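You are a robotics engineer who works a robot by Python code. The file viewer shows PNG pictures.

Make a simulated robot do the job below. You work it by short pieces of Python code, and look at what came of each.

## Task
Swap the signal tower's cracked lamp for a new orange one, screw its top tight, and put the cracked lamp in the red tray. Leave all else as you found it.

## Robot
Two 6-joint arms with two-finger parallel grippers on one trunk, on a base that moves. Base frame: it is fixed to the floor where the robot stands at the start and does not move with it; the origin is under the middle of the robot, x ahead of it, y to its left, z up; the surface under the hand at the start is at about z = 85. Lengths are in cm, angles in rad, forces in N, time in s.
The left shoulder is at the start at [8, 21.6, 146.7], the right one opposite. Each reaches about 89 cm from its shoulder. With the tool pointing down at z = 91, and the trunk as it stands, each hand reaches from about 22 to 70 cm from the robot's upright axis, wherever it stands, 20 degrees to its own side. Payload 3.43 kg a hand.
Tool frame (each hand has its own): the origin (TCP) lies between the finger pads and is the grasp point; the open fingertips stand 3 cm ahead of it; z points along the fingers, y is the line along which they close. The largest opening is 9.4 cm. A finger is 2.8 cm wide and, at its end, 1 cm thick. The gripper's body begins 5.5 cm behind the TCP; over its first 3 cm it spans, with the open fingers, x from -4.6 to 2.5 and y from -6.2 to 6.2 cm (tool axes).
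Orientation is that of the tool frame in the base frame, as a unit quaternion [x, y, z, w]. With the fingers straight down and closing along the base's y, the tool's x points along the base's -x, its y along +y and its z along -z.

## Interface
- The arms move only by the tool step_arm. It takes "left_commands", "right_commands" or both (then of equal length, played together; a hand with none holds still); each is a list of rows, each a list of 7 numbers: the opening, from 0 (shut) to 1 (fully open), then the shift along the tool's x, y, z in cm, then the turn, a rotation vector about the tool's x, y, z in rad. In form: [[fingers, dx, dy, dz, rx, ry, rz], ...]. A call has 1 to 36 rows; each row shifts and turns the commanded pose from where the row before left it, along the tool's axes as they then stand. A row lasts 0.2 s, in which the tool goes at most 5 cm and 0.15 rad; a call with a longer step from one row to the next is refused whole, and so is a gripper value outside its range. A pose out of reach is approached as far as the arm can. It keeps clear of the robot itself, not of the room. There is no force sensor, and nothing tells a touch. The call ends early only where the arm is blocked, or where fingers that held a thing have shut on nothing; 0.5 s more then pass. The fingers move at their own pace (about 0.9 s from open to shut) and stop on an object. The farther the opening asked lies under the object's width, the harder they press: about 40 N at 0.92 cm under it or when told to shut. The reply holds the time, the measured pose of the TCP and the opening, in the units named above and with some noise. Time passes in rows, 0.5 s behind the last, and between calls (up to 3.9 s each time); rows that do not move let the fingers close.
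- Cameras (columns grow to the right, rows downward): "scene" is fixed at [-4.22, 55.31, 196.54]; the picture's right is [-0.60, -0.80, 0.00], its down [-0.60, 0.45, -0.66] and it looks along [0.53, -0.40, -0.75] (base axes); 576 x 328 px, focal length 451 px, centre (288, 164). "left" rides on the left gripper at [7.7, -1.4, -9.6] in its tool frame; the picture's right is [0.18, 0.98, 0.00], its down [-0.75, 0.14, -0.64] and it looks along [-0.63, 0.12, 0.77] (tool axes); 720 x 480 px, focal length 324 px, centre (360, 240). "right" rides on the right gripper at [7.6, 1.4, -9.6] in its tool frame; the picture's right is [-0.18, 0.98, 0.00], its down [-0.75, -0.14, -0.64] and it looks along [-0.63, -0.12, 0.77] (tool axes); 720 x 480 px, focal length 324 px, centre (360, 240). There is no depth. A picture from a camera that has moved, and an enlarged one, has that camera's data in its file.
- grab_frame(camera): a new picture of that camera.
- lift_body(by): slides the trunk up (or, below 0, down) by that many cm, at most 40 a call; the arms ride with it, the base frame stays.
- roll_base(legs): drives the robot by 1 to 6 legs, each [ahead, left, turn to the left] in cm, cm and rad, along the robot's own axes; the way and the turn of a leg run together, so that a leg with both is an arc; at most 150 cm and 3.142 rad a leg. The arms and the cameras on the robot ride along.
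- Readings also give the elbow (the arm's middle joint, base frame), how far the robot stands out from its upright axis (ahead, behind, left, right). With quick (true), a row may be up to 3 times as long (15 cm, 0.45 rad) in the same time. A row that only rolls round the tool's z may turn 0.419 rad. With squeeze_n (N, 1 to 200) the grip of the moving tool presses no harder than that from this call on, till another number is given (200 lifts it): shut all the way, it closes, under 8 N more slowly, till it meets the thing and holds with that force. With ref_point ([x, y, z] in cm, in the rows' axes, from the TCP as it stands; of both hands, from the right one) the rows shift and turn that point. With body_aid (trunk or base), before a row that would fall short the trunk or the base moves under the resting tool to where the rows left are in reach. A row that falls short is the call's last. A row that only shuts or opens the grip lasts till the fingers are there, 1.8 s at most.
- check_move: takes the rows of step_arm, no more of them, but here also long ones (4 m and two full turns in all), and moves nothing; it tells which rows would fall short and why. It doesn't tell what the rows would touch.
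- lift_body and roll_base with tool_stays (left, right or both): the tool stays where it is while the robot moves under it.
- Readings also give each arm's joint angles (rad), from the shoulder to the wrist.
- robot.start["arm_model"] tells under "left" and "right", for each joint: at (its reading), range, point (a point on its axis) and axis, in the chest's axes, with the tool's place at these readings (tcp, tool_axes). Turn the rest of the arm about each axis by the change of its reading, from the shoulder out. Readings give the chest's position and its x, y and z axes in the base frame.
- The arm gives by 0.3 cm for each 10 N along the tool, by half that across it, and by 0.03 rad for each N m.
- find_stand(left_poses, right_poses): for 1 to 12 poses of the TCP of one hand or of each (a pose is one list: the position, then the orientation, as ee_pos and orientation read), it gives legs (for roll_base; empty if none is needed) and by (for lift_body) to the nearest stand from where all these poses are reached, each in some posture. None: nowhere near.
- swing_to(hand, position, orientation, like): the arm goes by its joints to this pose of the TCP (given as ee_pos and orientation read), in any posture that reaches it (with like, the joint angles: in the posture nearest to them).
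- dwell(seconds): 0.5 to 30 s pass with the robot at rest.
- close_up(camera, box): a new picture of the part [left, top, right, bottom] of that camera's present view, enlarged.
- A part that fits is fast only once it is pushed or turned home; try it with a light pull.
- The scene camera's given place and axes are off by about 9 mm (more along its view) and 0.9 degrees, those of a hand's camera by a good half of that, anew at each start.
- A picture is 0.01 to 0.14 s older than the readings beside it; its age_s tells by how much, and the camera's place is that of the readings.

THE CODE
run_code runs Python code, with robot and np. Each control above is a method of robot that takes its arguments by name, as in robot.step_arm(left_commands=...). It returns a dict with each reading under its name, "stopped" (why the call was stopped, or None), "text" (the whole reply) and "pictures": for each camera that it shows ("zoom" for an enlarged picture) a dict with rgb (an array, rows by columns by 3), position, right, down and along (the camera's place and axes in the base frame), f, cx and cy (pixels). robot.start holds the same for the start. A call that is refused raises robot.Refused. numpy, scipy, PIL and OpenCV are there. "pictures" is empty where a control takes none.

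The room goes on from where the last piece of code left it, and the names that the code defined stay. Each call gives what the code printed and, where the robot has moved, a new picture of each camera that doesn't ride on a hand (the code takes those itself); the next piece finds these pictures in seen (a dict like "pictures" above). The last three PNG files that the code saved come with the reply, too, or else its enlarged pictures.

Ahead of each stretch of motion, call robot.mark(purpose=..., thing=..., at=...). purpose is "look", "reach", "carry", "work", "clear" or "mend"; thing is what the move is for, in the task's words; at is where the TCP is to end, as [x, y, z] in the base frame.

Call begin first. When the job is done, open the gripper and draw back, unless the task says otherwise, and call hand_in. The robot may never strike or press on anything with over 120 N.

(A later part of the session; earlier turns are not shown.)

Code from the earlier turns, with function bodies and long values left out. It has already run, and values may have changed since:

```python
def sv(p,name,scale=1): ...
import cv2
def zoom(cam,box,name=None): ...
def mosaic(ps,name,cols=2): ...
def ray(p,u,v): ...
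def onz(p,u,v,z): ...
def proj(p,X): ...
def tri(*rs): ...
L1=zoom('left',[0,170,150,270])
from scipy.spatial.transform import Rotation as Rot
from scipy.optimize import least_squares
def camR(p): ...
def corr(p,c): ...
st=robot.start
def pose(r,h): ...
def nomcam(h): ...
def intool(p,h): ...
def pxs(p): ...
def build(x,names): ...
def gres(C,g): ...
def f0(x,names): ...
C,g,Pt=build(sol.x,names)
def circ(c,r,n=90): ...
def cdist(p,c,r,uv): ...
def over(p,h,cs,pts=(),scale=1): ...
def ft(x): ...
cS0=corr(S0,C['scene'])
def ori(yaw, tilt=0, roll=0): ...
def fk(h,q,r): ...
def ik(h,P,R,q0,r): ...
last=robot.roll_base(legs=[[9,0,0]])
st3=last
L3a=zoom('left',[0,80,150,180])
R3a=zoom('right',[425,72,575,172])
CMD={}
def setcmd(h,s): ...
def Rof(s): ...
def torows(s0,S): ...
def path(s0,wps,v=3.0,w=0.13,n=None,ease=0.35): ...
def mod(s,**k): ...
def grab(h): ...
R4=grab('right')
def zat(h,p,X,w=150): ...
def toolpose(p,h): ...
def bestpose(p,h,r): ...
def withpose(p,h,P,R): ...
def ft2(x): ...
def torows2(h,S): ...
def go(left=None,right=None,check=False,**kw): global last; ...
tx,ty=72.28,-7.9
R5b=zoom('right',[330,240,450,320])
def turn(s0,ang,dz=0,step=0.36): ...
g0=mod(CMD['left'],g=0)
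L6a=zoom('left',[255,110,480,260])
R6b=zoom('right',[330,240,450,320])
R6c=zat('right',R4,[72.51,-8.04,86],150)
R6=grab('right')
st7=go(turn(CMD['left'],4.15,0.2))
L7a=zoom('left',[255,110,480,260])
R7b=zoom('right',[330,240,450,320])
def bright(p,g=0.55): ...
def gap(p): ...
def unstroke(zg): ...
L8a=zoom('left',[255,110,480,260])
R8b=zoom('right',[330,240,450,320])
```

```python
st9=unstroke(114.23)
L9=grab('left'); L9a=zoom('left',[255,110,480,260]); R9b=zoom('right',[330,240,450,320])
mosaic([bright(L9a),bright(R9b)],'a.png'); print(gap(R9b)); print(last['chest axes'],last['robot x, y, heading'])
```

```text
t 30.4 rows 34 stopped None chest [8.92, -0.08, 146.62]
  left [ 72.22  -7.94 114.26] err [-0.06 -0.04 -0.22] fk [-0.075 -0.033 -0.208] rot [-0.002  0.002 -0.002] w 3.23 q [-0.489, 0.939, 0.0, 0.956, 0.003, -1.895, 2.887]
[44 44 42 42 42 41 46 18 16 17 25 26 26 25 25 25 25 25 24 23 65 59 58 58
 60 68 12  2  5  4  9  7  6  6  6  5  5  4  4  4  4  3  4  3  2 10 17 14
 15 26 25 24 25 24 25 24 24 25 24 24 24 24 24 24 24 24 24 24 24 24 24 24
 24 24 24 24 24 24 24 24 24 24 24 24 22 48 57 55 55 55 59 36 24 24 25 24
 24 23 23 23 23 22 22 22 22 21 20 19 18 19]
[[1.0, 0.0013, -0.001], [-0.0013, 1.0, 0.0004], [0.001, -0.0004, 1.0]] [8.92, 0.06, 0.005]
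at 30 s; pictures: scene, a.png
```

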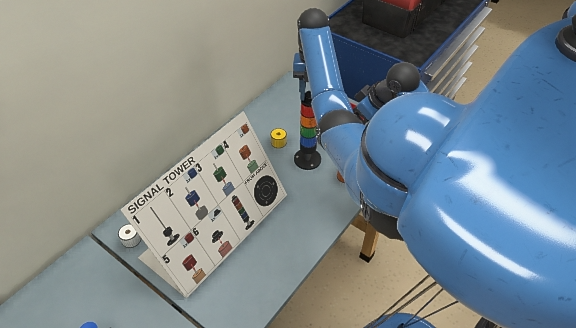

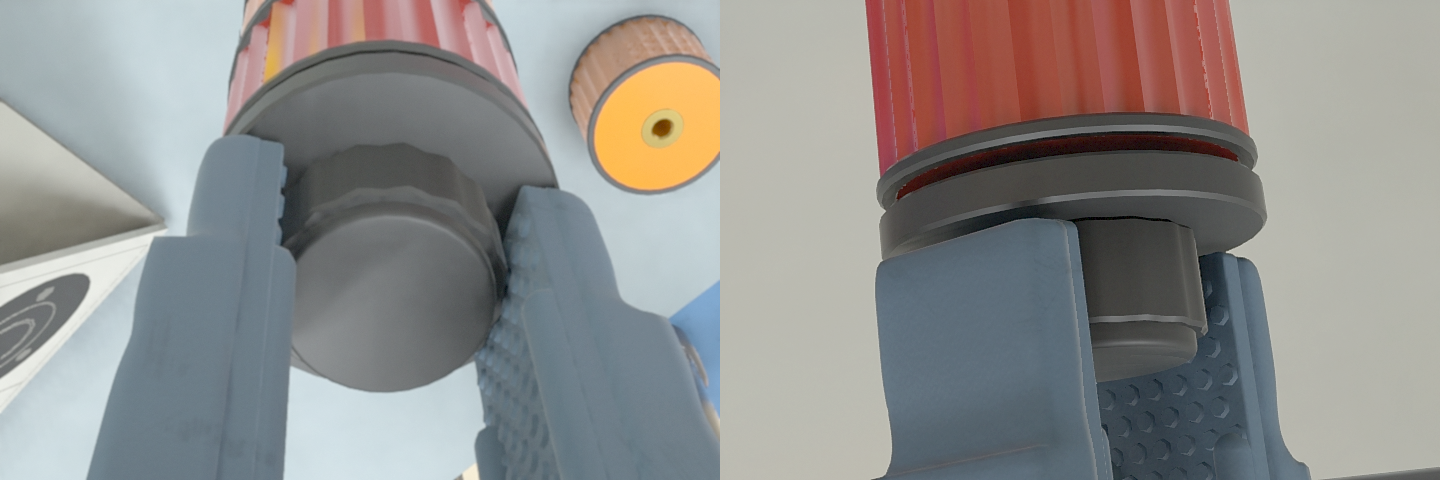

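```python
st10=unstroke(114.32)
L10=grab('left'); L10a=zoom('left',[255,110,480,260]); R10b=zoom('right',[330,240,450,320])
mosaic([bright(L10a),bright(R10b)],'a.png'); print(gap(R10b)); print(last['chest axes'],last['robot x, y, heading'])
```

```text
t 38.9 rows 34 stopped None chest [8.86, -0.01, 146.69]
  left [ 72.25  -7.88 114.72] err [-0.03  0.02  0.15] fk [-0.028  0.043  0.202] rot [-0.006  0.002  0.001] w 3.25 q [-0.487, 0.944, 0.0, 0.958, 0.007, -1.901, 2.889]
[37 36 36 35 35 36 18 17 17 27 26 25 25 25 25 25 25 23 34 65 61 59 60 61
 58 19 18 16 21 34 23 18 19  9  9  8  8  7  7  6  6  6  5  5  5  4  5  5
  5  5  5  4  4  4  4  4  4  4  4  4  4  5  5  5  3  4 20 18 17 22 25 24
 24 24 24 24 24 24 24 24 24 24 24 24 24 24 24 24 24 24 24 24 24 24 24 24
 24 24 24 24 24 24 24 24 23 25 52 56 54 54]
[[1.0, 0.0014, -0.0002], [-0.0014, 1.0, 0.0], [0.0002, 0.0, 1.0]] [8.92, 0.06, 0.005]
at 39 s; pictures: scene, a.png
```

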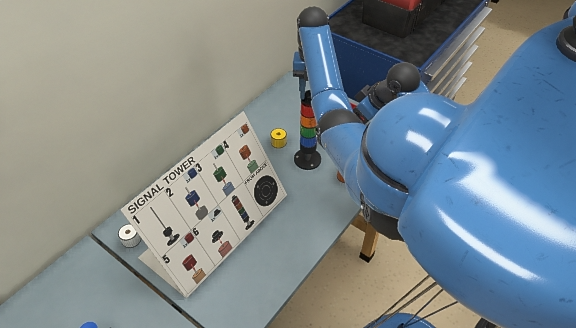

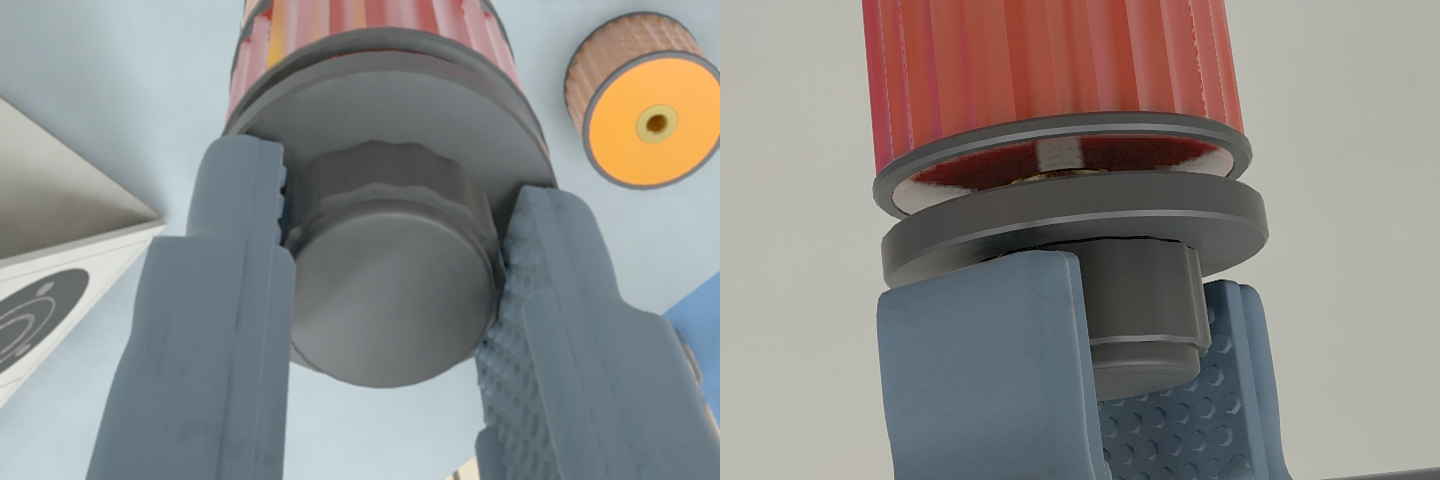

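```python
Xc,e=tri(ray(cS0,244,111),ray(corr(R4,C['right']),542,278)); print('card corner',Xc,e)
capoff=CMD['left'].copy()
wait=mod(capoff,x=77.5,y=7.0,z=119.0,yaw=-0.235,tilt=0.04,roll=2.92)
PL=[mod(capoff,dz=.5),mod(capoff,dz=1.3)]+path(mod(capoff,dz=1.3),[mod(capoff,dz=2.3,dy=.2,dx=.1),mod(capoff,x=74.6,y=-3,z=118.4,yaw=-.41,tilt=0.02),wait],v=2.8)
print(go(PL,check=True))
assert Xc[2]<113
robot.mark(purpose='carry',thing="signal tower's top",at=list(map(float,wait[:3])))
st11=go(PL)
L11=grab('left'); R11=grab('right'); R11b=zoom('right',[330,240,450,320]); L11a=zat('left',L11,[tx,ty,110],180)
mosaic([L11,R11,L11a,R11b],'a.png')
```

```text
card corner [ 79.207  10.165 110.791] [0.37, 0.37]
every row is in reach
t 41.3 rows 10 stopped None chest [8.87, 0.0, 146.69]
  left [ 77.47   7.23 119.36] err [-0.03  0.23  0.36] fk [-0.074  0.116  0.265] rot [ 0.003  0.004 -0.004] w 3.25 q [-0.236, 0.949, 0.0, 1.094, -0.002, -2.007, 2.915]
at 41 s; pictures: scene, a.png
```

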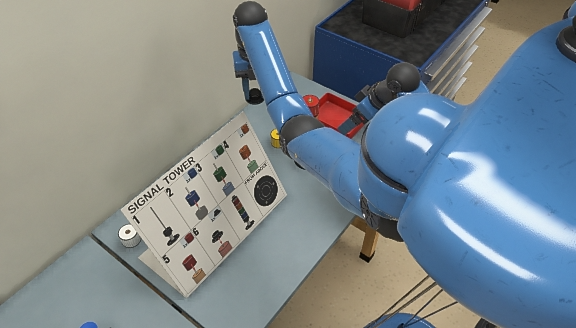

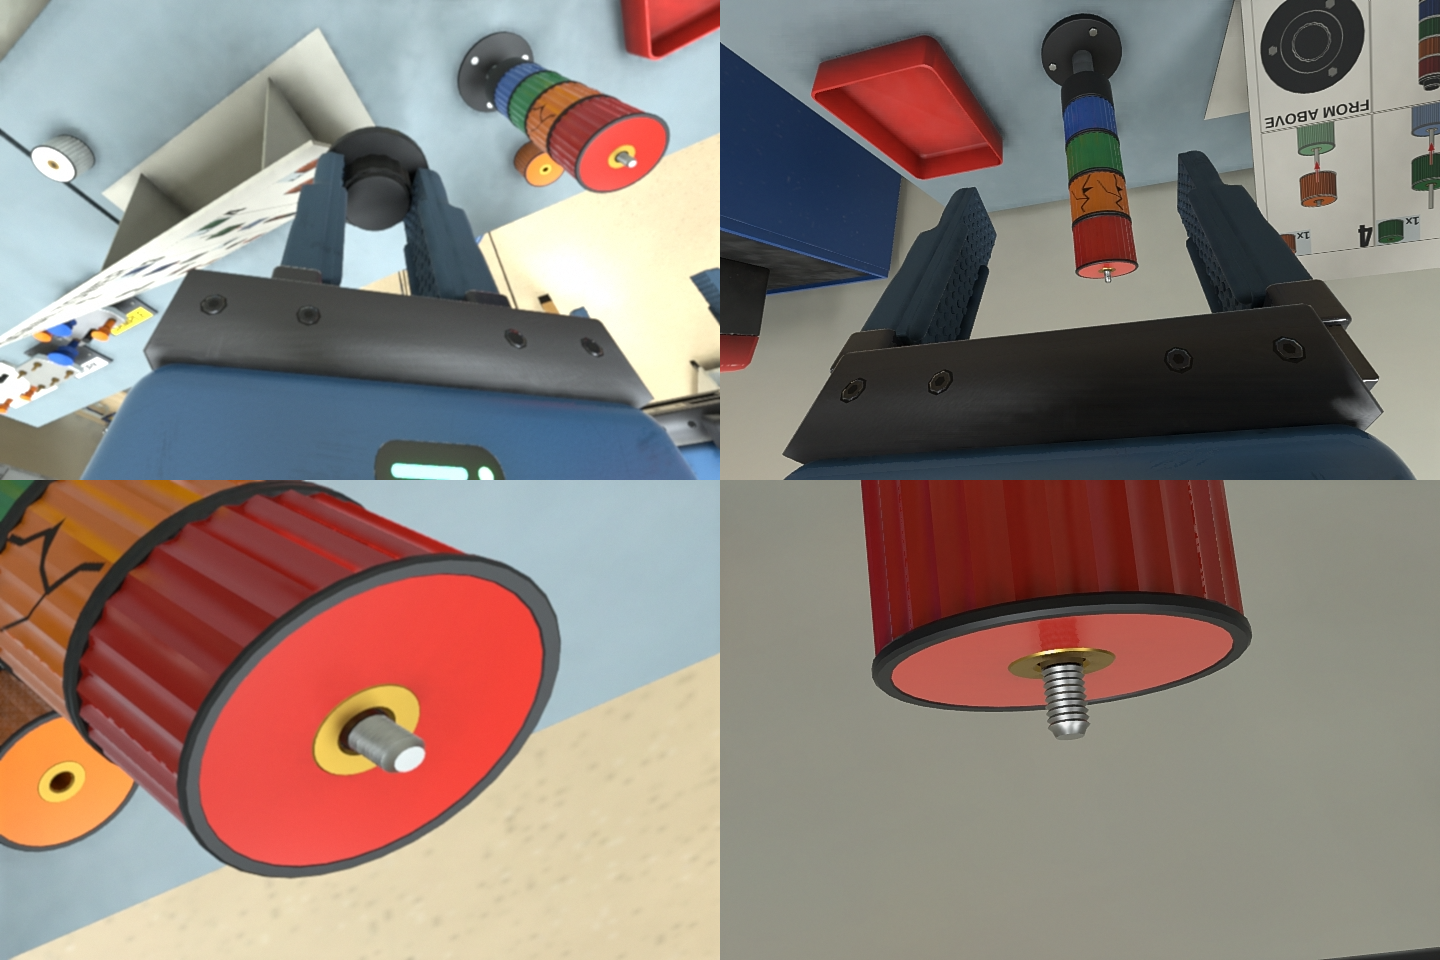

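```python
cl=corr(withpose(L11a,'left',*bestpose(L11,'left',st11)),C['left']); cr=corr(withpose(R11b,'right',*bestpose(R11,'right',st11)),C['right'])
print('tip',tri(ray(cl,409,278),ray(cr,349,256)),'top centre',tri(ray(cl,366,249),ray(cr,342,182)))
def lampgrip(x,y,ztop,yaw=.24,g=0.8,tilt=.52):
    R=ori(yaw,tilt); P=np.array([x,y,ztop-1.5])-1.5*R[:,2]; return np.r_[P,yaw,tilt,0,g]
tx,ty=72.27,-7.9
gr=lampgrip(tx,ty,110.3)
robot.mark(purpose='reach',thing='red lamp',at=list(map(float,gr[:3])))
st12=go(right=path(CMD['right'],[mod(gr,dx=-4,dy=-1,dz=1.6),gr],v=3))
L12=grab('left'); R12=grab('right'); R12a=zoom('right',[225,110,495,290]); L12a=zat('left',L12,[tx,ty,109],210)
mosaic([L12,R12,L12a,R12a],'a.png')
```

```text
tip (array([ 72.217,  -7.849, 111.228]), [0.08, 0.08]) top centre (array([ 72.226,  -7.84 , 110.175]), [0.07, 0.07])
t 43.1 rows 7 stopped None chest [8.87, -0.01, 146.69]
  right [ 71.47  -7.94 110.18] err [-0.076  0.137  0.078] fk [-0.098  0.081  0.102] rot [0.007 0.004 0.005] w 7.48 q [-0.239, 0.387, 0.0, 1.735, 0.009, -1.604, 0.0]
at 43 s; pictures: scene, a.png
```

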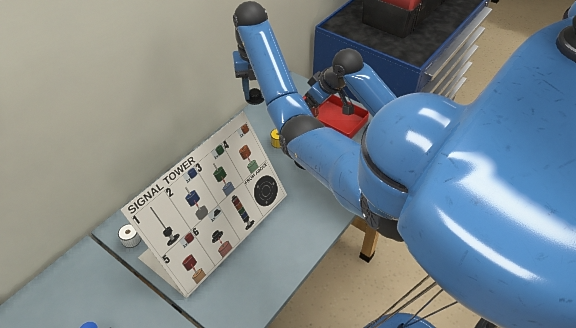

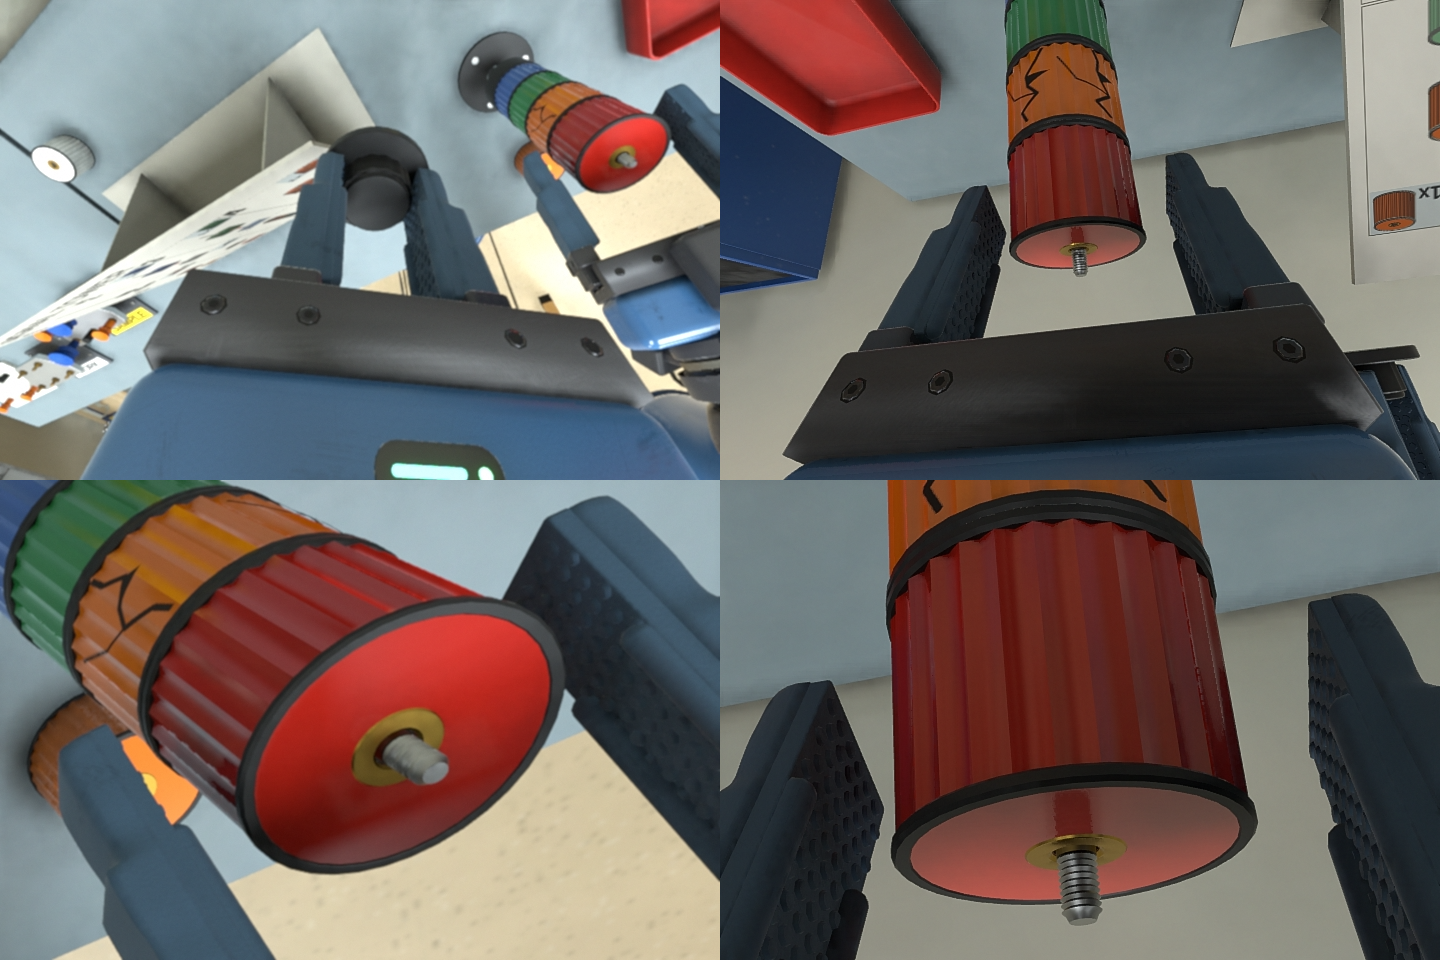

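```python
from scipy.ndimage import map_coordinates, gaussian_filter, gaussian_filter1d
RT=ori(0,.52)   # levelled hand frame: x ahead, y left, z up, origin at the nominal lamp top centre
OT=-(np.array([0,0,1.5])+1.5*RT[:,2])
def inhand(p): return corr(withpose(p,'right',OT,RT),C['right'])
def ringpts(x,r,z,ang):
    Rl=Rot.from_rotvec([x[3],x[4],0]).as_matrix()
    return x[:3]+(Rl@np.stack([r*np.cos(ang),r*np.sin(ang),z+0*ang])).T
def edges(q,x,ring,wid):
    r,z,ang,pol=ring
    im=gaussian_filter(q['rgb'].astype(float).max(2),0.7)
    a=proj(q,ringpts(x,r,z,ang)); b=proj(q,ringpts(x,r,z,ang+1e-3)); c=proj(q,ringpts(x,r+0.01,z,ang))
    t=b-a; n=np.stack([t[:,1],-t[:,0]],1); n/=np.linalg.norm(n,axis=1)[:,None]; n*=np.sign(((c-a)*n).sum(1))[:,None]
    ss=np.arange(-wid-2,wid+2.01,0.25); out=[]
    for A,N,th in zip(a,n,ang):
        pts=A+ss[:,None]*N
        if pts.min()<1 or pts[:,0].max()>im.shape[1]-2 or pts[:,1].max()>im.shape[0]-2: continue
        v=map_coordinates(im,[pts[:,1]-.5,pts[:,0]-.5],order=1); d=pol*gaussian_filter1d(v,3,order=1)*4
        i=8+np.argmax(d[8:-8])
        if d[i]>4: out.append((th,*pts[i],*N))
    return np.array(out).reshape(-1,5)
def fitrings(q,x0,rings,free=(0,1,2),wids=(12,6,3),verbose=True):
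    x=np.array(x0,float); free=list(free)
    for wid in wids:
        E=[edges(q,x,rg,wid) for rg in rings]
        def f(y):
            xx=x.copy(); xx[free]=y
            return np.concatenate([((proj(q,ringpts(xx,rg[0],rg[1],e[:,0]))-e[:,1:3])*e[:,3:5]).sum(1) for rg,e in zip(rings,E) if len(e)])
        s=least_squares(f,x[free],loss='soft_l1',f_scale=0.5); x[free]=s.x
    k=0; info=[]
    for e in E: info.append((len(e),round(float(np.median(s.fun[k:k+len(e)])),2) if len(e) else None,round(float(np.std(s.fun[k:k+len(e)])),2) if len(e) else None)); k+=len(e)
    if verbose: print(np.round(x,4),info)
    im=q['rgb'].astype('uint8').copy()
    for rg in rings:
        for a in proj(q,ringpts(x,*rg[:3])): cv2.circle(im,(int(a[0]),int(a[1])),1,(0,255,255),-1)
    return x,im,E
full=np.linspace(0,2*np.pi,72,endpoint=False); front=np.pi-0.1+np.linspace(-1.05,1.05,30)
R12b=zoom('right',[150,0,570,280])
rings_t=[(2.45,0,full,-1),(2.7,-0.16,front,1),(2.7,-4.36,front,1),(2.7,-8.56,front,1)]
xa,im1,E=fitrings(inhand(R12a),[0,0,-.1,0,0],rings_t[:3],wids=(20,8,4))
xb,im2,E2=fitrings(inhand(R12b),xa,rings_t,free=range(5),wids=(8,4,3))
mosaic([im1,im2],'a.png')
# refine ring model
q=inhand(R12b)
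def f(y):
    rs=[(y[5],0),(2.7,y[6]),(2.7,y[6]-y[7]),(2.7,y[6]-2*y[7])]
    return np.concatenate([((proj(q,ringpts(y[:5],rg[0],rg[1],e[:,0]))-e[:,1:3])*e[:,3:5]).sum(1) for rg,e in zip(rs,E2)])
s=least_squares(f,np.r_[xb,2.45,-.16,4.2],loss='soft_l1',f_scale=.3); print(np.round(s.x,4),np.std(s.fun))
```

```text
[ 0.254 -0.185 -0.255  0.     0.   ] [(71, 0.72, 1.09), (30, -2.12, 1.4), (30, -0.03, 0.34)]
[ 0.261 -0.175 -0.256 -0.007 -0.001] [(71, 0.74, 0.61), (30, -1.25, 0.8), (30, -0.0, 0.18), (30, -0.01, 0.57)]
[ 0.34  -0.185 -0.273 -0.007  0.002  2.45  -0.211  4.209] 0.519793068678454
at 43 s; pictures: a.png
```

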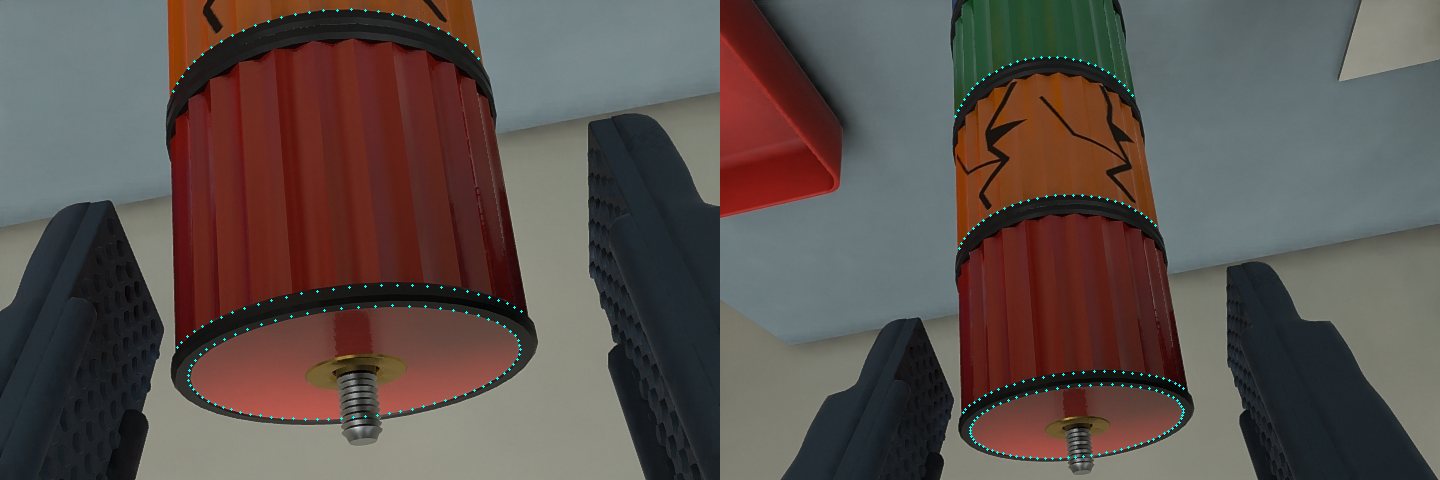

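```python
def loc(s,f=0,l=0,u=0,**k):
    c,sn=np.cos(s[3]),np.sin(s[3]); return mod(s,dx=f*c-l*sn,dy=f*sn+l*c,dz=u,**k)
a=loc(CMD['right'],f=0.05,l=-0.14,u=-0.1,g=0.62)
st13=go(right=[a,mod(a,g=0)],squeeze_n=16)
R13a=zoom('right',[225,110,495,290]); R13b=zoom('right',[150,0,570,280]); L13a=zat('left',L12,[tx,ty,109],210)
RO,RI,ZR,HL=2.65,2.405,-0.205,4.13
rings_t=[(RI,0,full,-1),(RO,ZR,front,1),(RO,ZR-HL,front,1),(RO,ZR-2*HL,front,1)]
xa,im1,E=fitrings(inhand(R12a),[0,-.15,-.1,0,0],rings_t[:3],wids=(12,8,4))
xa,im1,E=fitrings(inhand(R13a),[0,0,-.1,0,0],rings_t[:3],wids=(12,8,4))
xb,im2,E2=fitrings(inhand(R13b),xa,rings_t,free=range(5),wids=(8,4,3))
mosaic([im1,L13a],'a.png'); print(last['left_width'])
```

```text
t 44.5 rows 2 stopped None chest [8.84, -0.01, 146.7]
  right [ 71.47  -8.09 110.18] err [-0.158  0.111  0.178] fk [-0.049  0.126  0.227] rot [ 0.01   0.002 -0.001] w 5.49 q [-0.237, 0.389, 0.0, 1.731, 0.009, -1.6, 0.005]
[ 0.108 -0.16  -0.195  0.     0.   ] [(71, 0.2, 0.68), (30, -0.2, 1.24), (30, 0.01, 0.51)]
[-0.031  0.029 -0.09   0.     0.   ] [(72, 0.61, 2.99), (26, -0.72, 3.04), (27, -0.37, 2.14)]
[ 0.     0.067 -0.094 -0.028  0.004] [(72, 0.22, 0.63), (27, 0.25, 0.67), (30, -0.79, 0.74), (30, 0.3, 1.49)]
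3.25
at 45 s; pictures: scene, a.png
```

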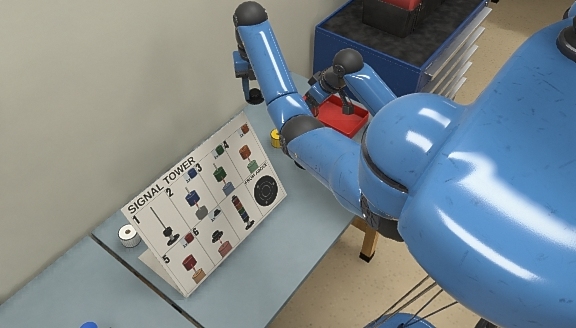

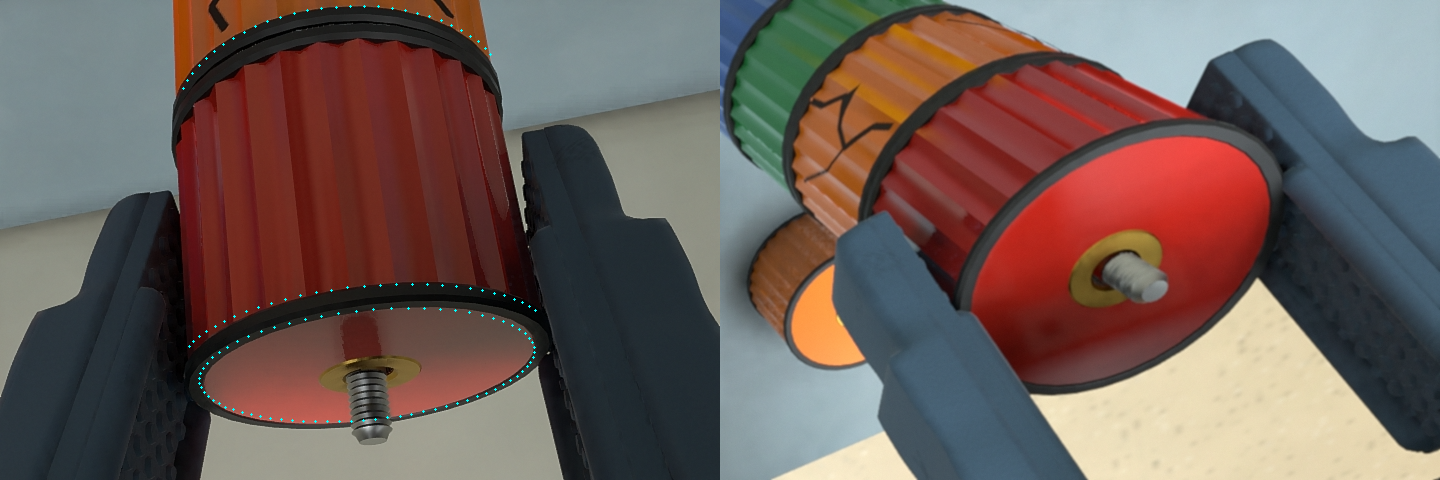

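```python
def cw(p,h,r): return corr(withpose(p,h,*bestpose(p,h,r)),C[h])
rs=[ray(cw(L1,'left',st),313,345),ray(cw(L3a,'left',st3),46,298),ray(cw(R3a,'right',st3),394,309),ray(cw(L7a,'left',st7),661,133),ray(cw(L10a,'left',st10),657,123),ray(cw(L11a,'left',st11),62,301)]
OTOP,e=tri(*rs); print('orange top',OTOP,e)
redgrip=CMD['right'].copy()
spot=lampgrip(62,-23.5,OTOP[2],yaw=0.06,g=0)
up=[mod(redgrip,dz=d) for d in (.4,1.2,2.4,3.8,5.2,6.4)]
PR=up+path(up[-1],[mod(redgrip,dz=7.3,dx=-1.2,dy=-1.8),mod(redgrip,dz=5.8,dx=-5,dy=-8,yaw=.16),mod(spot,z=106,dx=1,dy=1.2,yaw=.08),mod(spot,dz=7),mod(spot,dz=1.5)],v=3.8,ease=.45)
print(go(right=PR,check=True))
robot.mark(purpose='carry',thing='red lamp',at=list(map(float,spot[:3])))
st14=go(right=PR)
R14=grab('right'); R14a=zoom('right',[225,100,495,280]); L14=grab('left'); R14c=zat('right',R14,OTOP,210)
mosaic([R14,R14a,L14,R14c],'a.png')
```

```text
orange top [ 59.442 -12.94   89.036] [0.04, 0.09, 0.18, 0.1, 0.02, 0.08]
every row is in reach
t 48.7 rows 18 stopped None chest [8.87, -0.02, 146.69]
  right [ 61.18 -23.21  90.36] err [-0.076  0.335  0.023] fk [-0.034  0.258  0.059] rot [0.004 0.003 0.002] w 5.46 q [0.072, -0.035, 0.0, 1.655, 0.077, -1.108, -0.148]
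at 49 s; pictures: scene, a.png
```

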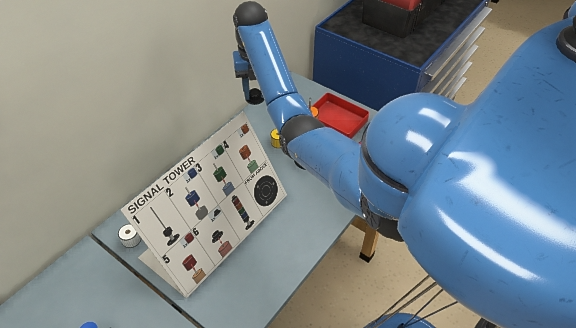

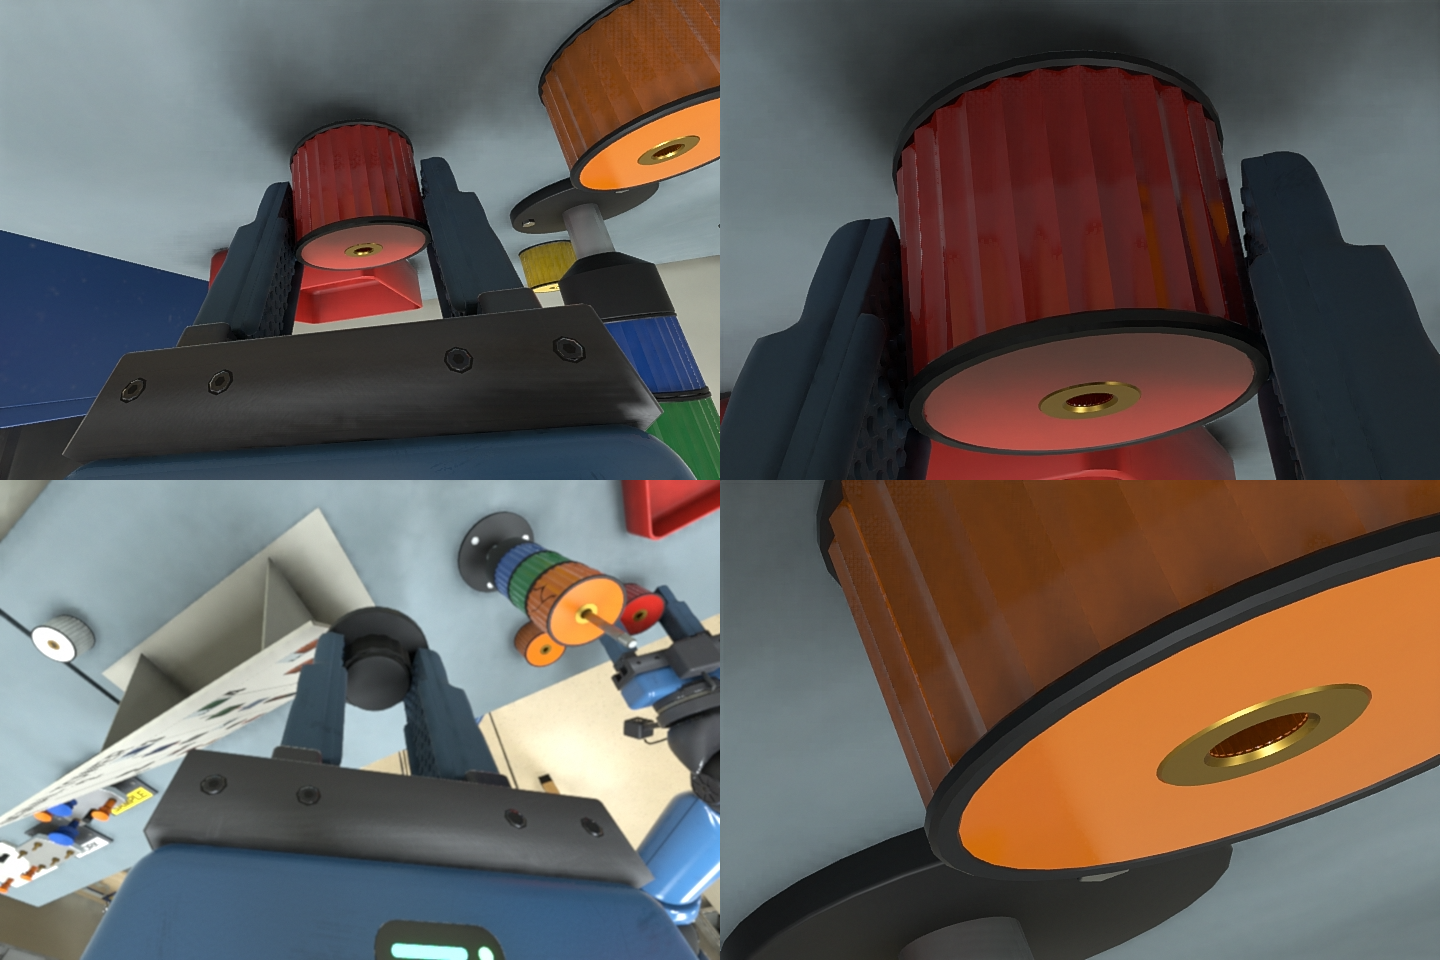

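```python
rings_f=[(RI,0,full,-1),(RO,ZR,front,1),(RO,-HL+0.04,front,1)]
xr,im1,E=fitrings(inhand(R14a),[0,0.05,-.1,-.02,0],rings_f,free=range(5),wids=(10,6,3))
print(tri(*(rs+[ray(cw(R14c,'right',st14),543,256)])))
P,R=bestpose(R14,'right',st14); xo=OT+RT@R.T@(OTOP-P); print(xo)
fr2=front+0.9
xo2,im2,E=fitrings(inhand(R14c),np.r_[xo,0,0],[(RI,0,full,-1),(RO,ZR,fr2,1)],wids=(30,15,6))
mosaic([im1,im2],'a.png')
```

```text
[ 0.067  0.052 -0.122 -0.032 -0.002] [(72, 0.23, 0.34), (27, -0.27, 0.84), (25, -0.03, 0.38)]
(array([ 59.466, -12.954,  89.053]), [0.07, 0.1, 0.15, 0.11, 0.02, 0.11, 0.14])
[-1.878 10.361 -1.519]
[-1.754 10.241 -1.436  0.     0.   ] [(48, 0.18, 0.58), (23, -0.48, 1.44)]
at 49 s; pictures: a.png
```

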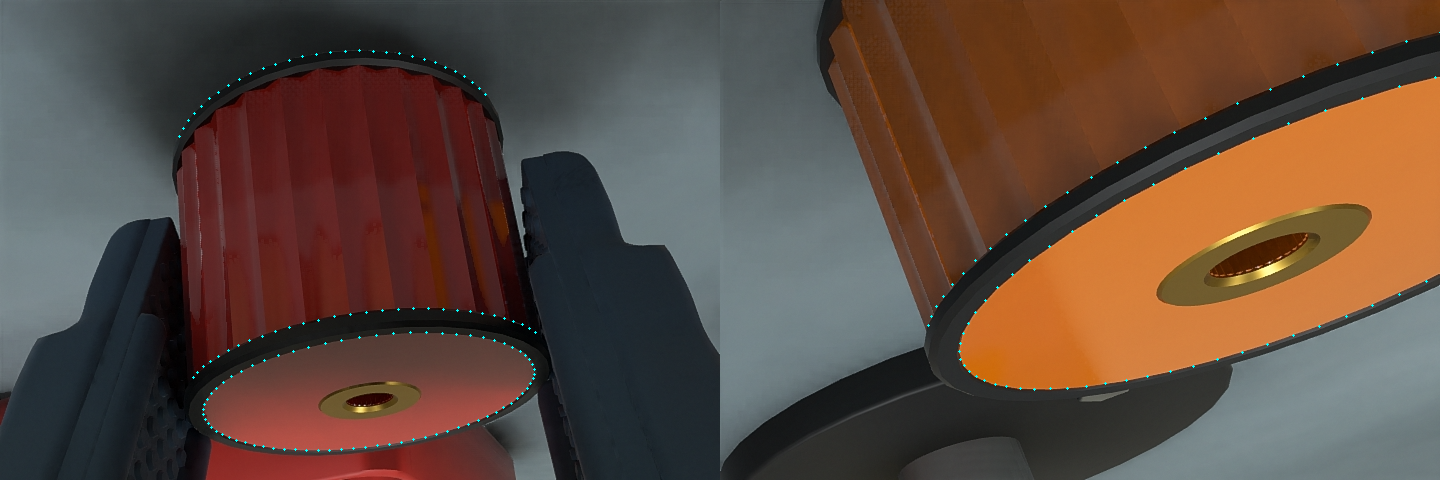

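```python
c0=CMD['right'].copy()
go(right=[mod(c0,dz=-.9),mod(c0,dz=-1.38)])
redspot=CMD['right'].copy()
o=mod(redspot,g=0.78)
gc=mod(redgrip,dz=-4.17,g=0.78)
robot.mark(purpose='reach',thing='cracked lamp',at=list(map(float,gc[:3])))
PR=[o]+path(o,[mod(o,dz=4.5,dx=-.3),mod(gc,x=61.8,y=-17.5,z=102,yaw=.17),loc(gc,f=-6,u=1.6,l=-.3),loc(gc,f=-2.5,u=1.0),gc],v=3.6)
print(go(right=PR,check=True))
st15=go(right=PR)
R15=grab('right'); R15a=zoom('right',[225,100,495,280]); R15b=zoom('right',[150,0,570,280]); L15=grab('left')
xa,im1,E=fitrings(inhand(R15a),[0,0,-.1,0,0],rings_t[:3],wids=(16,8,4))
xb,im2,E2=fitrings(inhand(R15b),xa,rings_t,free=range(5),wids=(8,4,3))
mosaic([R15,im1,L15,im2],'a.png')
```

```text
t 49.4 rows 2 stopped None chest [8.87, -0.02, 146.7]
  right [ 61.29 -23.31  88.92] err [ 0.034  0.235 -0.037] fk [0.022 0.274 0.154] rot [0.004 0.004 0.004] w 5.46 q [0.072, -0.03, 0.0, 1.609, 0.08, -1.068, -0.154]
every row is in reach
t 52.7 rows 12 stopped None chest [8.86, -0.01, 146.69]
  right [ 71.57  -7.96 105.85] err [-0.058  0.241  0.018] fk [-0.01   0.164  0.111] rot [0.003 0.001 0.004] w 7.33 q [-0.239, 0.347, 0.0, 1.653, 0.005, -1.48, -0.002]
[-0.007 -0.074 -0.11   0.     0.   ] [(69, 0.0, 0.39), (30, 0.07, 0.69), (30, -0.1, 0.85)]
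[-0.01  -0.073 -0.108 -0.     0.001] [(69, -0.01, 0.25), (30, -0.03, 0.72), (30, 0.1, 0.74), (30, -0.01, 0.31)]
at 53 s; pictures: scene, a.png
```

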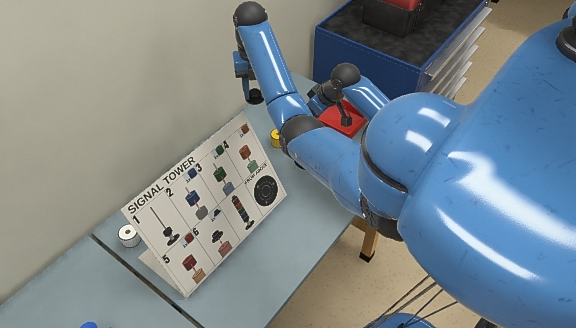

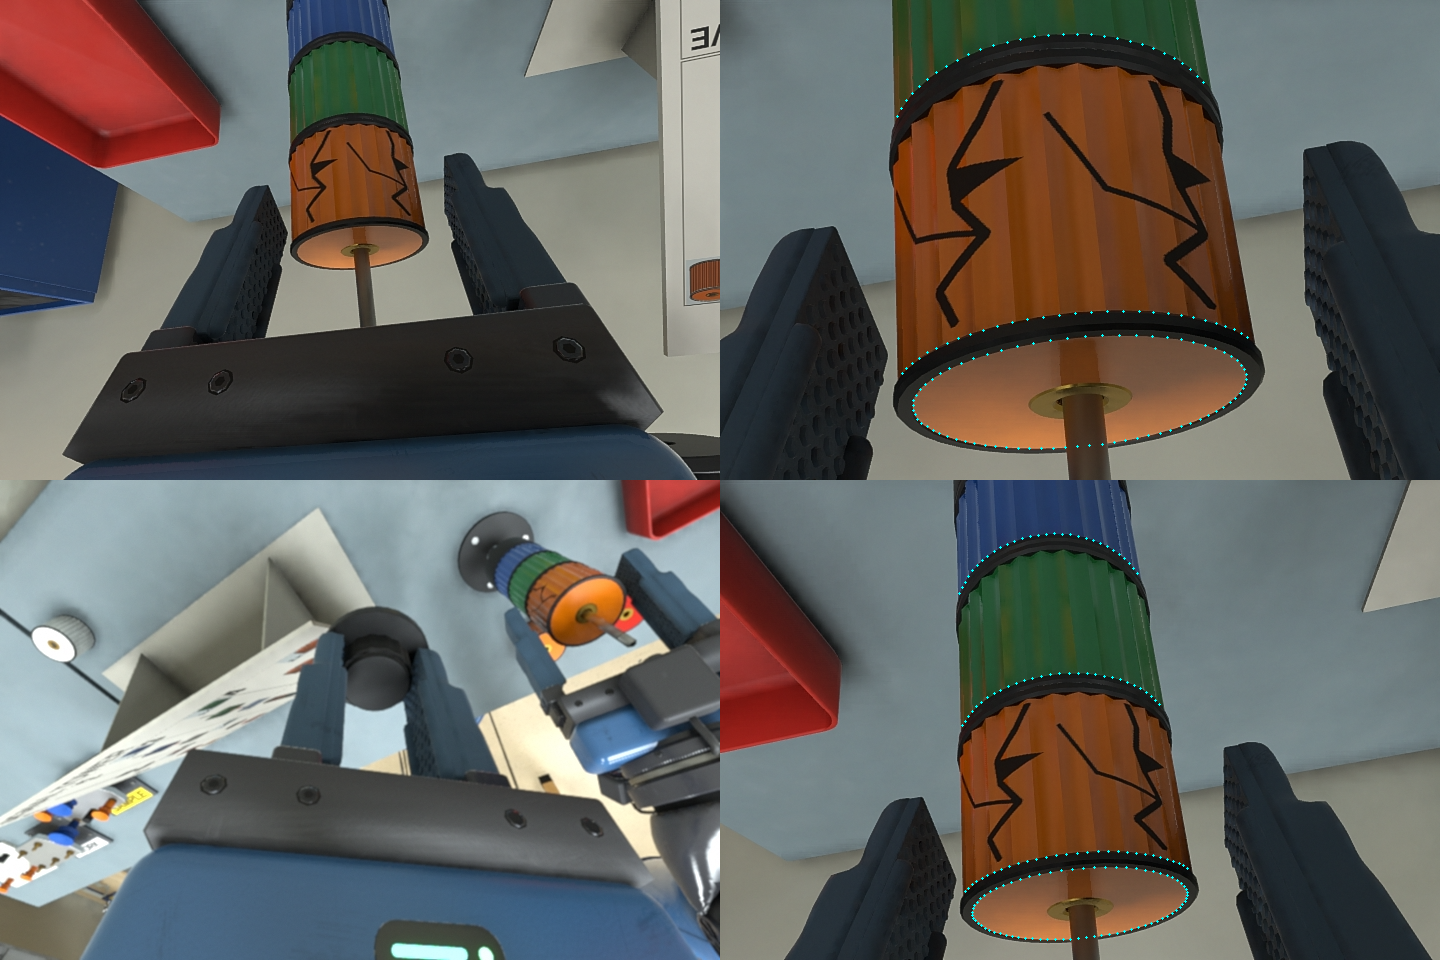

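```python
a=loc(CMD['right'],l=-0.06,g=0.62)
st16=go(right=[a,mod(a,g=0)],squeeze_n=16)
R16a=zoom('right',[225,100,495,280]); R16b=zoom('right',[150,0,570,280]); L16a=zoom('left',[495,65,675,185])
xa,im1,E=fitrings(inhand(R16a),[0,0,-.1,0,0],rings_t[:2],free=(0,1,2,3),wids=(10,6,3))
xb,im2,E2=fitrings(inhand(R16b),[0,0,-.1,0,0],rings_t[2:],free=(0,1,2),wids=(6,4,3))
mosaic([im1,L16a],'a.png')
```

```text
t 54.6 rows 2 stopped None chest [8.9, 0.02, 146.69]
  right [ 71.55  -8.04 105.86] err [-0.092  0.22   0.028] fk [-0.029  0.168 -0.007] rot [0.003 0.005 0.006] w 5.55 q [-0.237, 0.347, 0.0, 1.651, 0.007, -1.482, -0.005]
[-0.042 -0.01  -0.023 -0.001  0.   ] [(69, 0.01, 0.47), (29, -0.51, 0.72)]
[-0.036  0.03  -0.035  0.     0.   ] [(30, 0.0, 0.75), (30, 0.02, 0.24)]
at 55 s; pictures: scene, a.png
```

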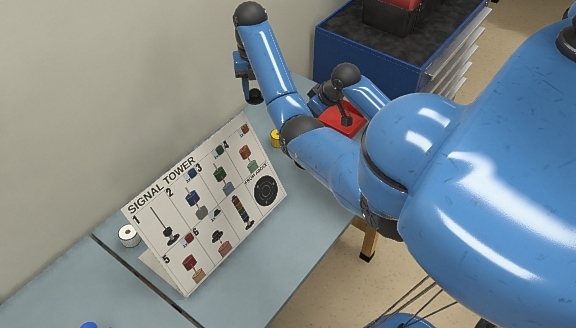

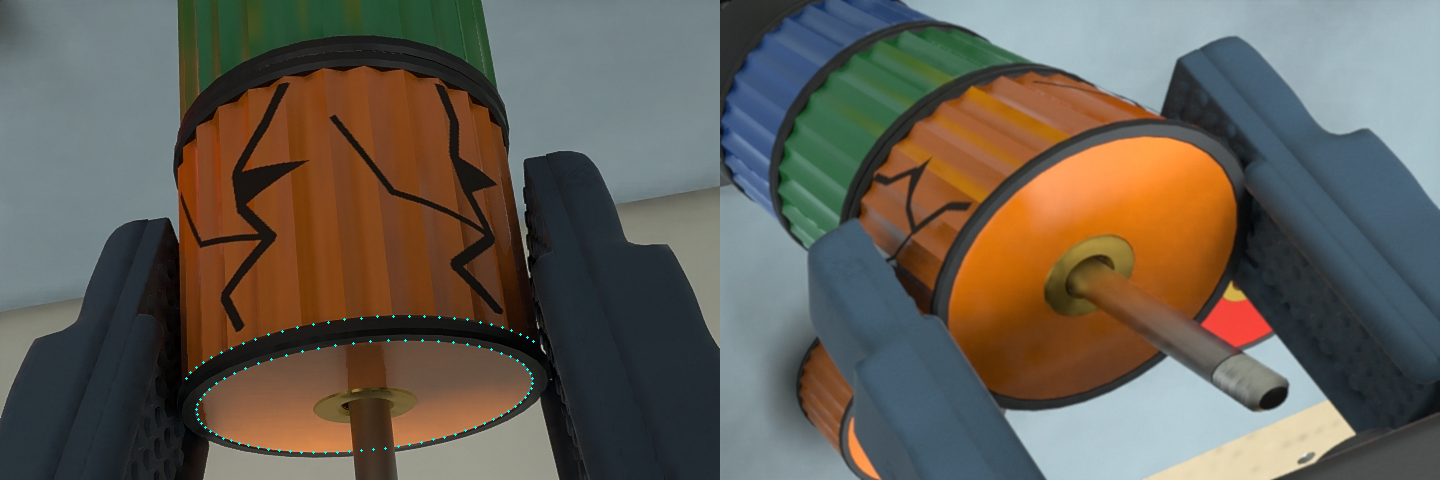

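```python
crgrip=CMD['right'].copy()
trayp=lampgrip(78.5,-27.9,89.05+0.3,yaw=0.12,g=0)
robot.mark(purpose='carry',thing='cracked lamp',at=list(map(float,trayp[:3])))
st17=go(right=path(crgrip,[mod(crgrip,dz=8.9)],v=1.6))
R17=grab('right'); R17a=zoom('right',[225,100,495,280]); R17b=zoom('right',[210,0,480,180]); L17a=zoom('left',[495,65,720,215]); L17=grab('left')
xa,im1,E=fitrings(inhand(R17a),[0,0,-.05,0,0],rings_f,free=range(5),wids=(10,6,3))
rings_b=[(RI,0,np.pi-0.1+np.linspace(-1.6,1.6,40),-1),(RO,ZR,front,1),(RO,ZR-HL,front,1)]
xb,im2,E2=fitrings(inhand(R17b),[0,0,-.05-8.9-HL,0,0],rings_b[:2],wids=(12,6,3))
mosaic([im1,im2,R17,L17a],'a.png')
```

```text
t 56.6 rows 8 stopped None chest [8.9, 0.01, 146.69]
  right [ 71.58  -8.15 114.74] err [-0.062  0.11   0.008] fk [-0.005  0.144  0.101] rot [0.004 0.006 0.006] w 5.55 q [-0.236, 0.452, 0.0, 1.794, 0.009, -1.73, -0.003]
[-0.053 -0.009 -0.041  0.001 -0.026] [(72, 0.04, 0.3), (29, -0.03, 0.71), (30, -0.01, 0.23)]
[  0.109   0.038 -13.086   0.      0.   ] [(13, 0.04, 0.22), (0, None, None)]
at 57 s; pictures: scene, a.png
```

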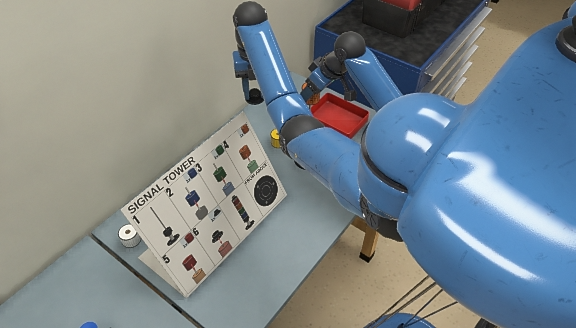

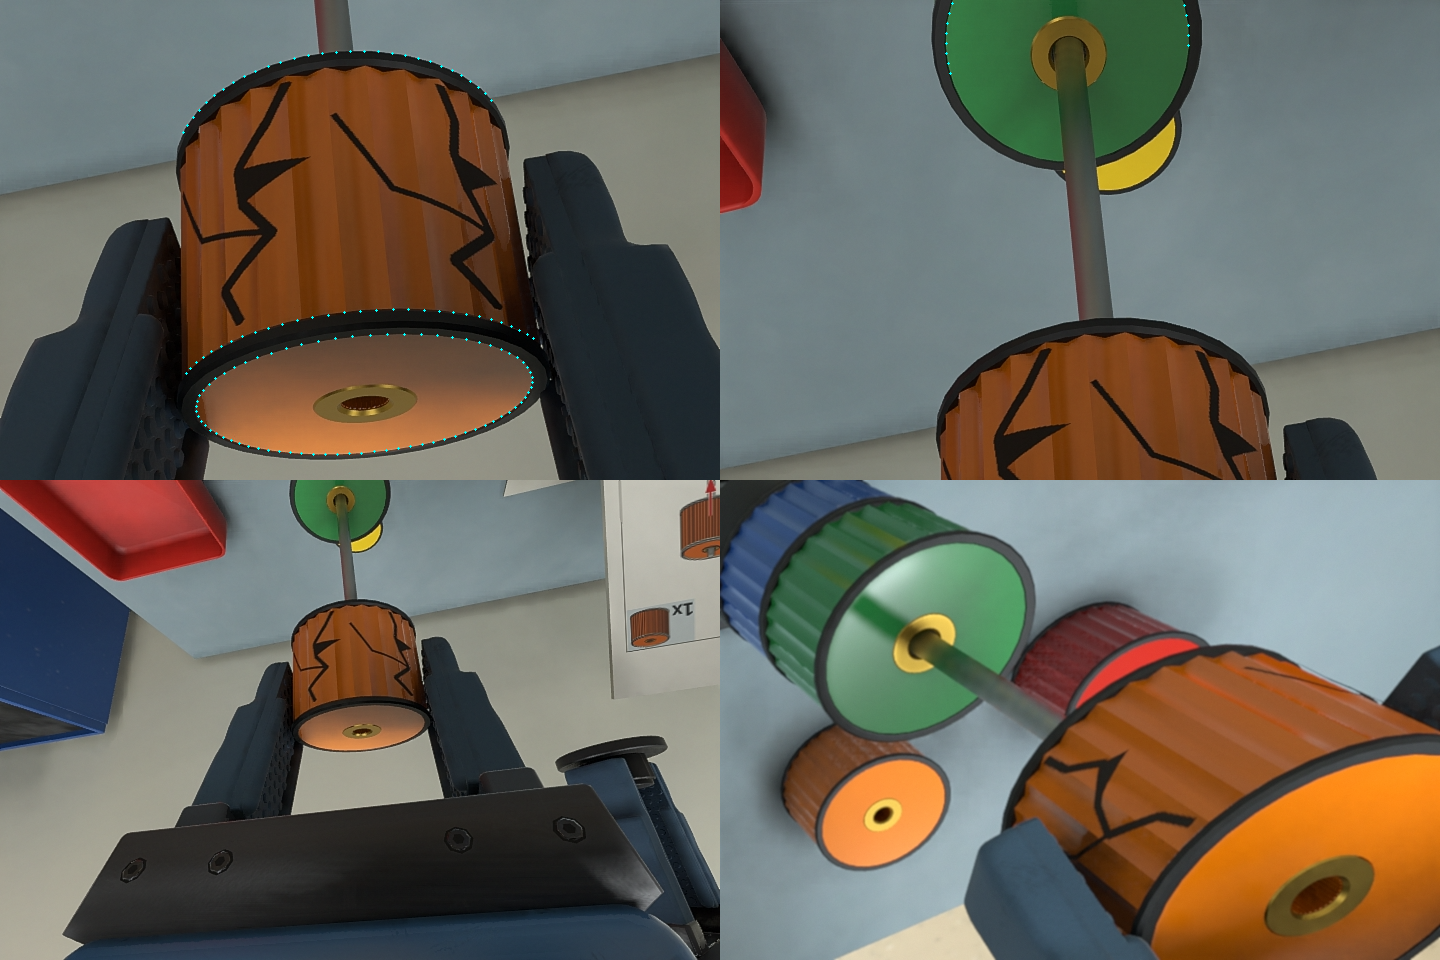

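```python
farl=np.r_[np.linspace(-2.0,-.35,20),np.linspace(1.2,2.0,12)]
xg17,im2,E2=fitrings(inhand(R17b),xb,[(RI,0,farl,-1)],wids=(6,3))
tipref=CMD['right'].copy()
trayp=mod(lampgrip(78.7,-27.9,89.3,yaw=0.15,g=0),z=89.1)
PR=path(tipref,[mod(tipref,dz=1.7),mod(tipref,dz=2.7,dy=-1.5,dx=.3),mod(tipref,dz=1.5,dy=-8,dx=2,yaw=.21),mod(trayp,z=107,dy=2.5,dx=-1),mod(trayp,dz=8),mod(trayp,dz=1.2)],v=3.6,ease=.4)
PR=PR+[mod(trayp,dz=.4),trayp]
print(np.array(PR)[:4]); print(go(right=PR,check=True))
st18=go(right=PR)
R18=grab('right'); S18=zoom('scene',[295,75,400,150]); R18a=zoom('right',[225,100,495,280])
xa,im1,E=fitrings(inhand(R18a),[0,0,-.05,0,-.02],rings_f[:2],free=range(5),wids=(10,6,3))
mosaic([R18,S18],'a.png')
```

```text
[  0.114   0.037 -13.08    0.      0.   ] [(29, 0.01, 0.16)]
[[ 71.642  -8.26  116.079   0.24    0.52    0.      0.   ]
 [ 71.993  -9.991 117.429   0.24    0.52    0.      0.   ]
 [ 72.789 -13.233 117.021   0.228   0.52    0.      0.   ]
 [ 73.677 -16.372 116.194   0.209   0.52    0.      0.   ]]
every row is in reach
t 60.0 rows 16 stopped None chest [8.84, 0.0, 146.7]
  right [ 77.81 -27.87  89.27] err [-0.153  0.141  0.17 ] fk [-0.04   0.091  0.361] rot [-0.    -0.004  0.001] w 5.54 q [0.155, 0.517, 0.0, 0.857, 0.195, -0.88, -0.391]
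[-0.026 -0.014 -0.044  0.001  0.004] [(72, 0.02, 0.34), (29, -0.24, 0.7)]
at 60 s; pictures: scene, a.png
```

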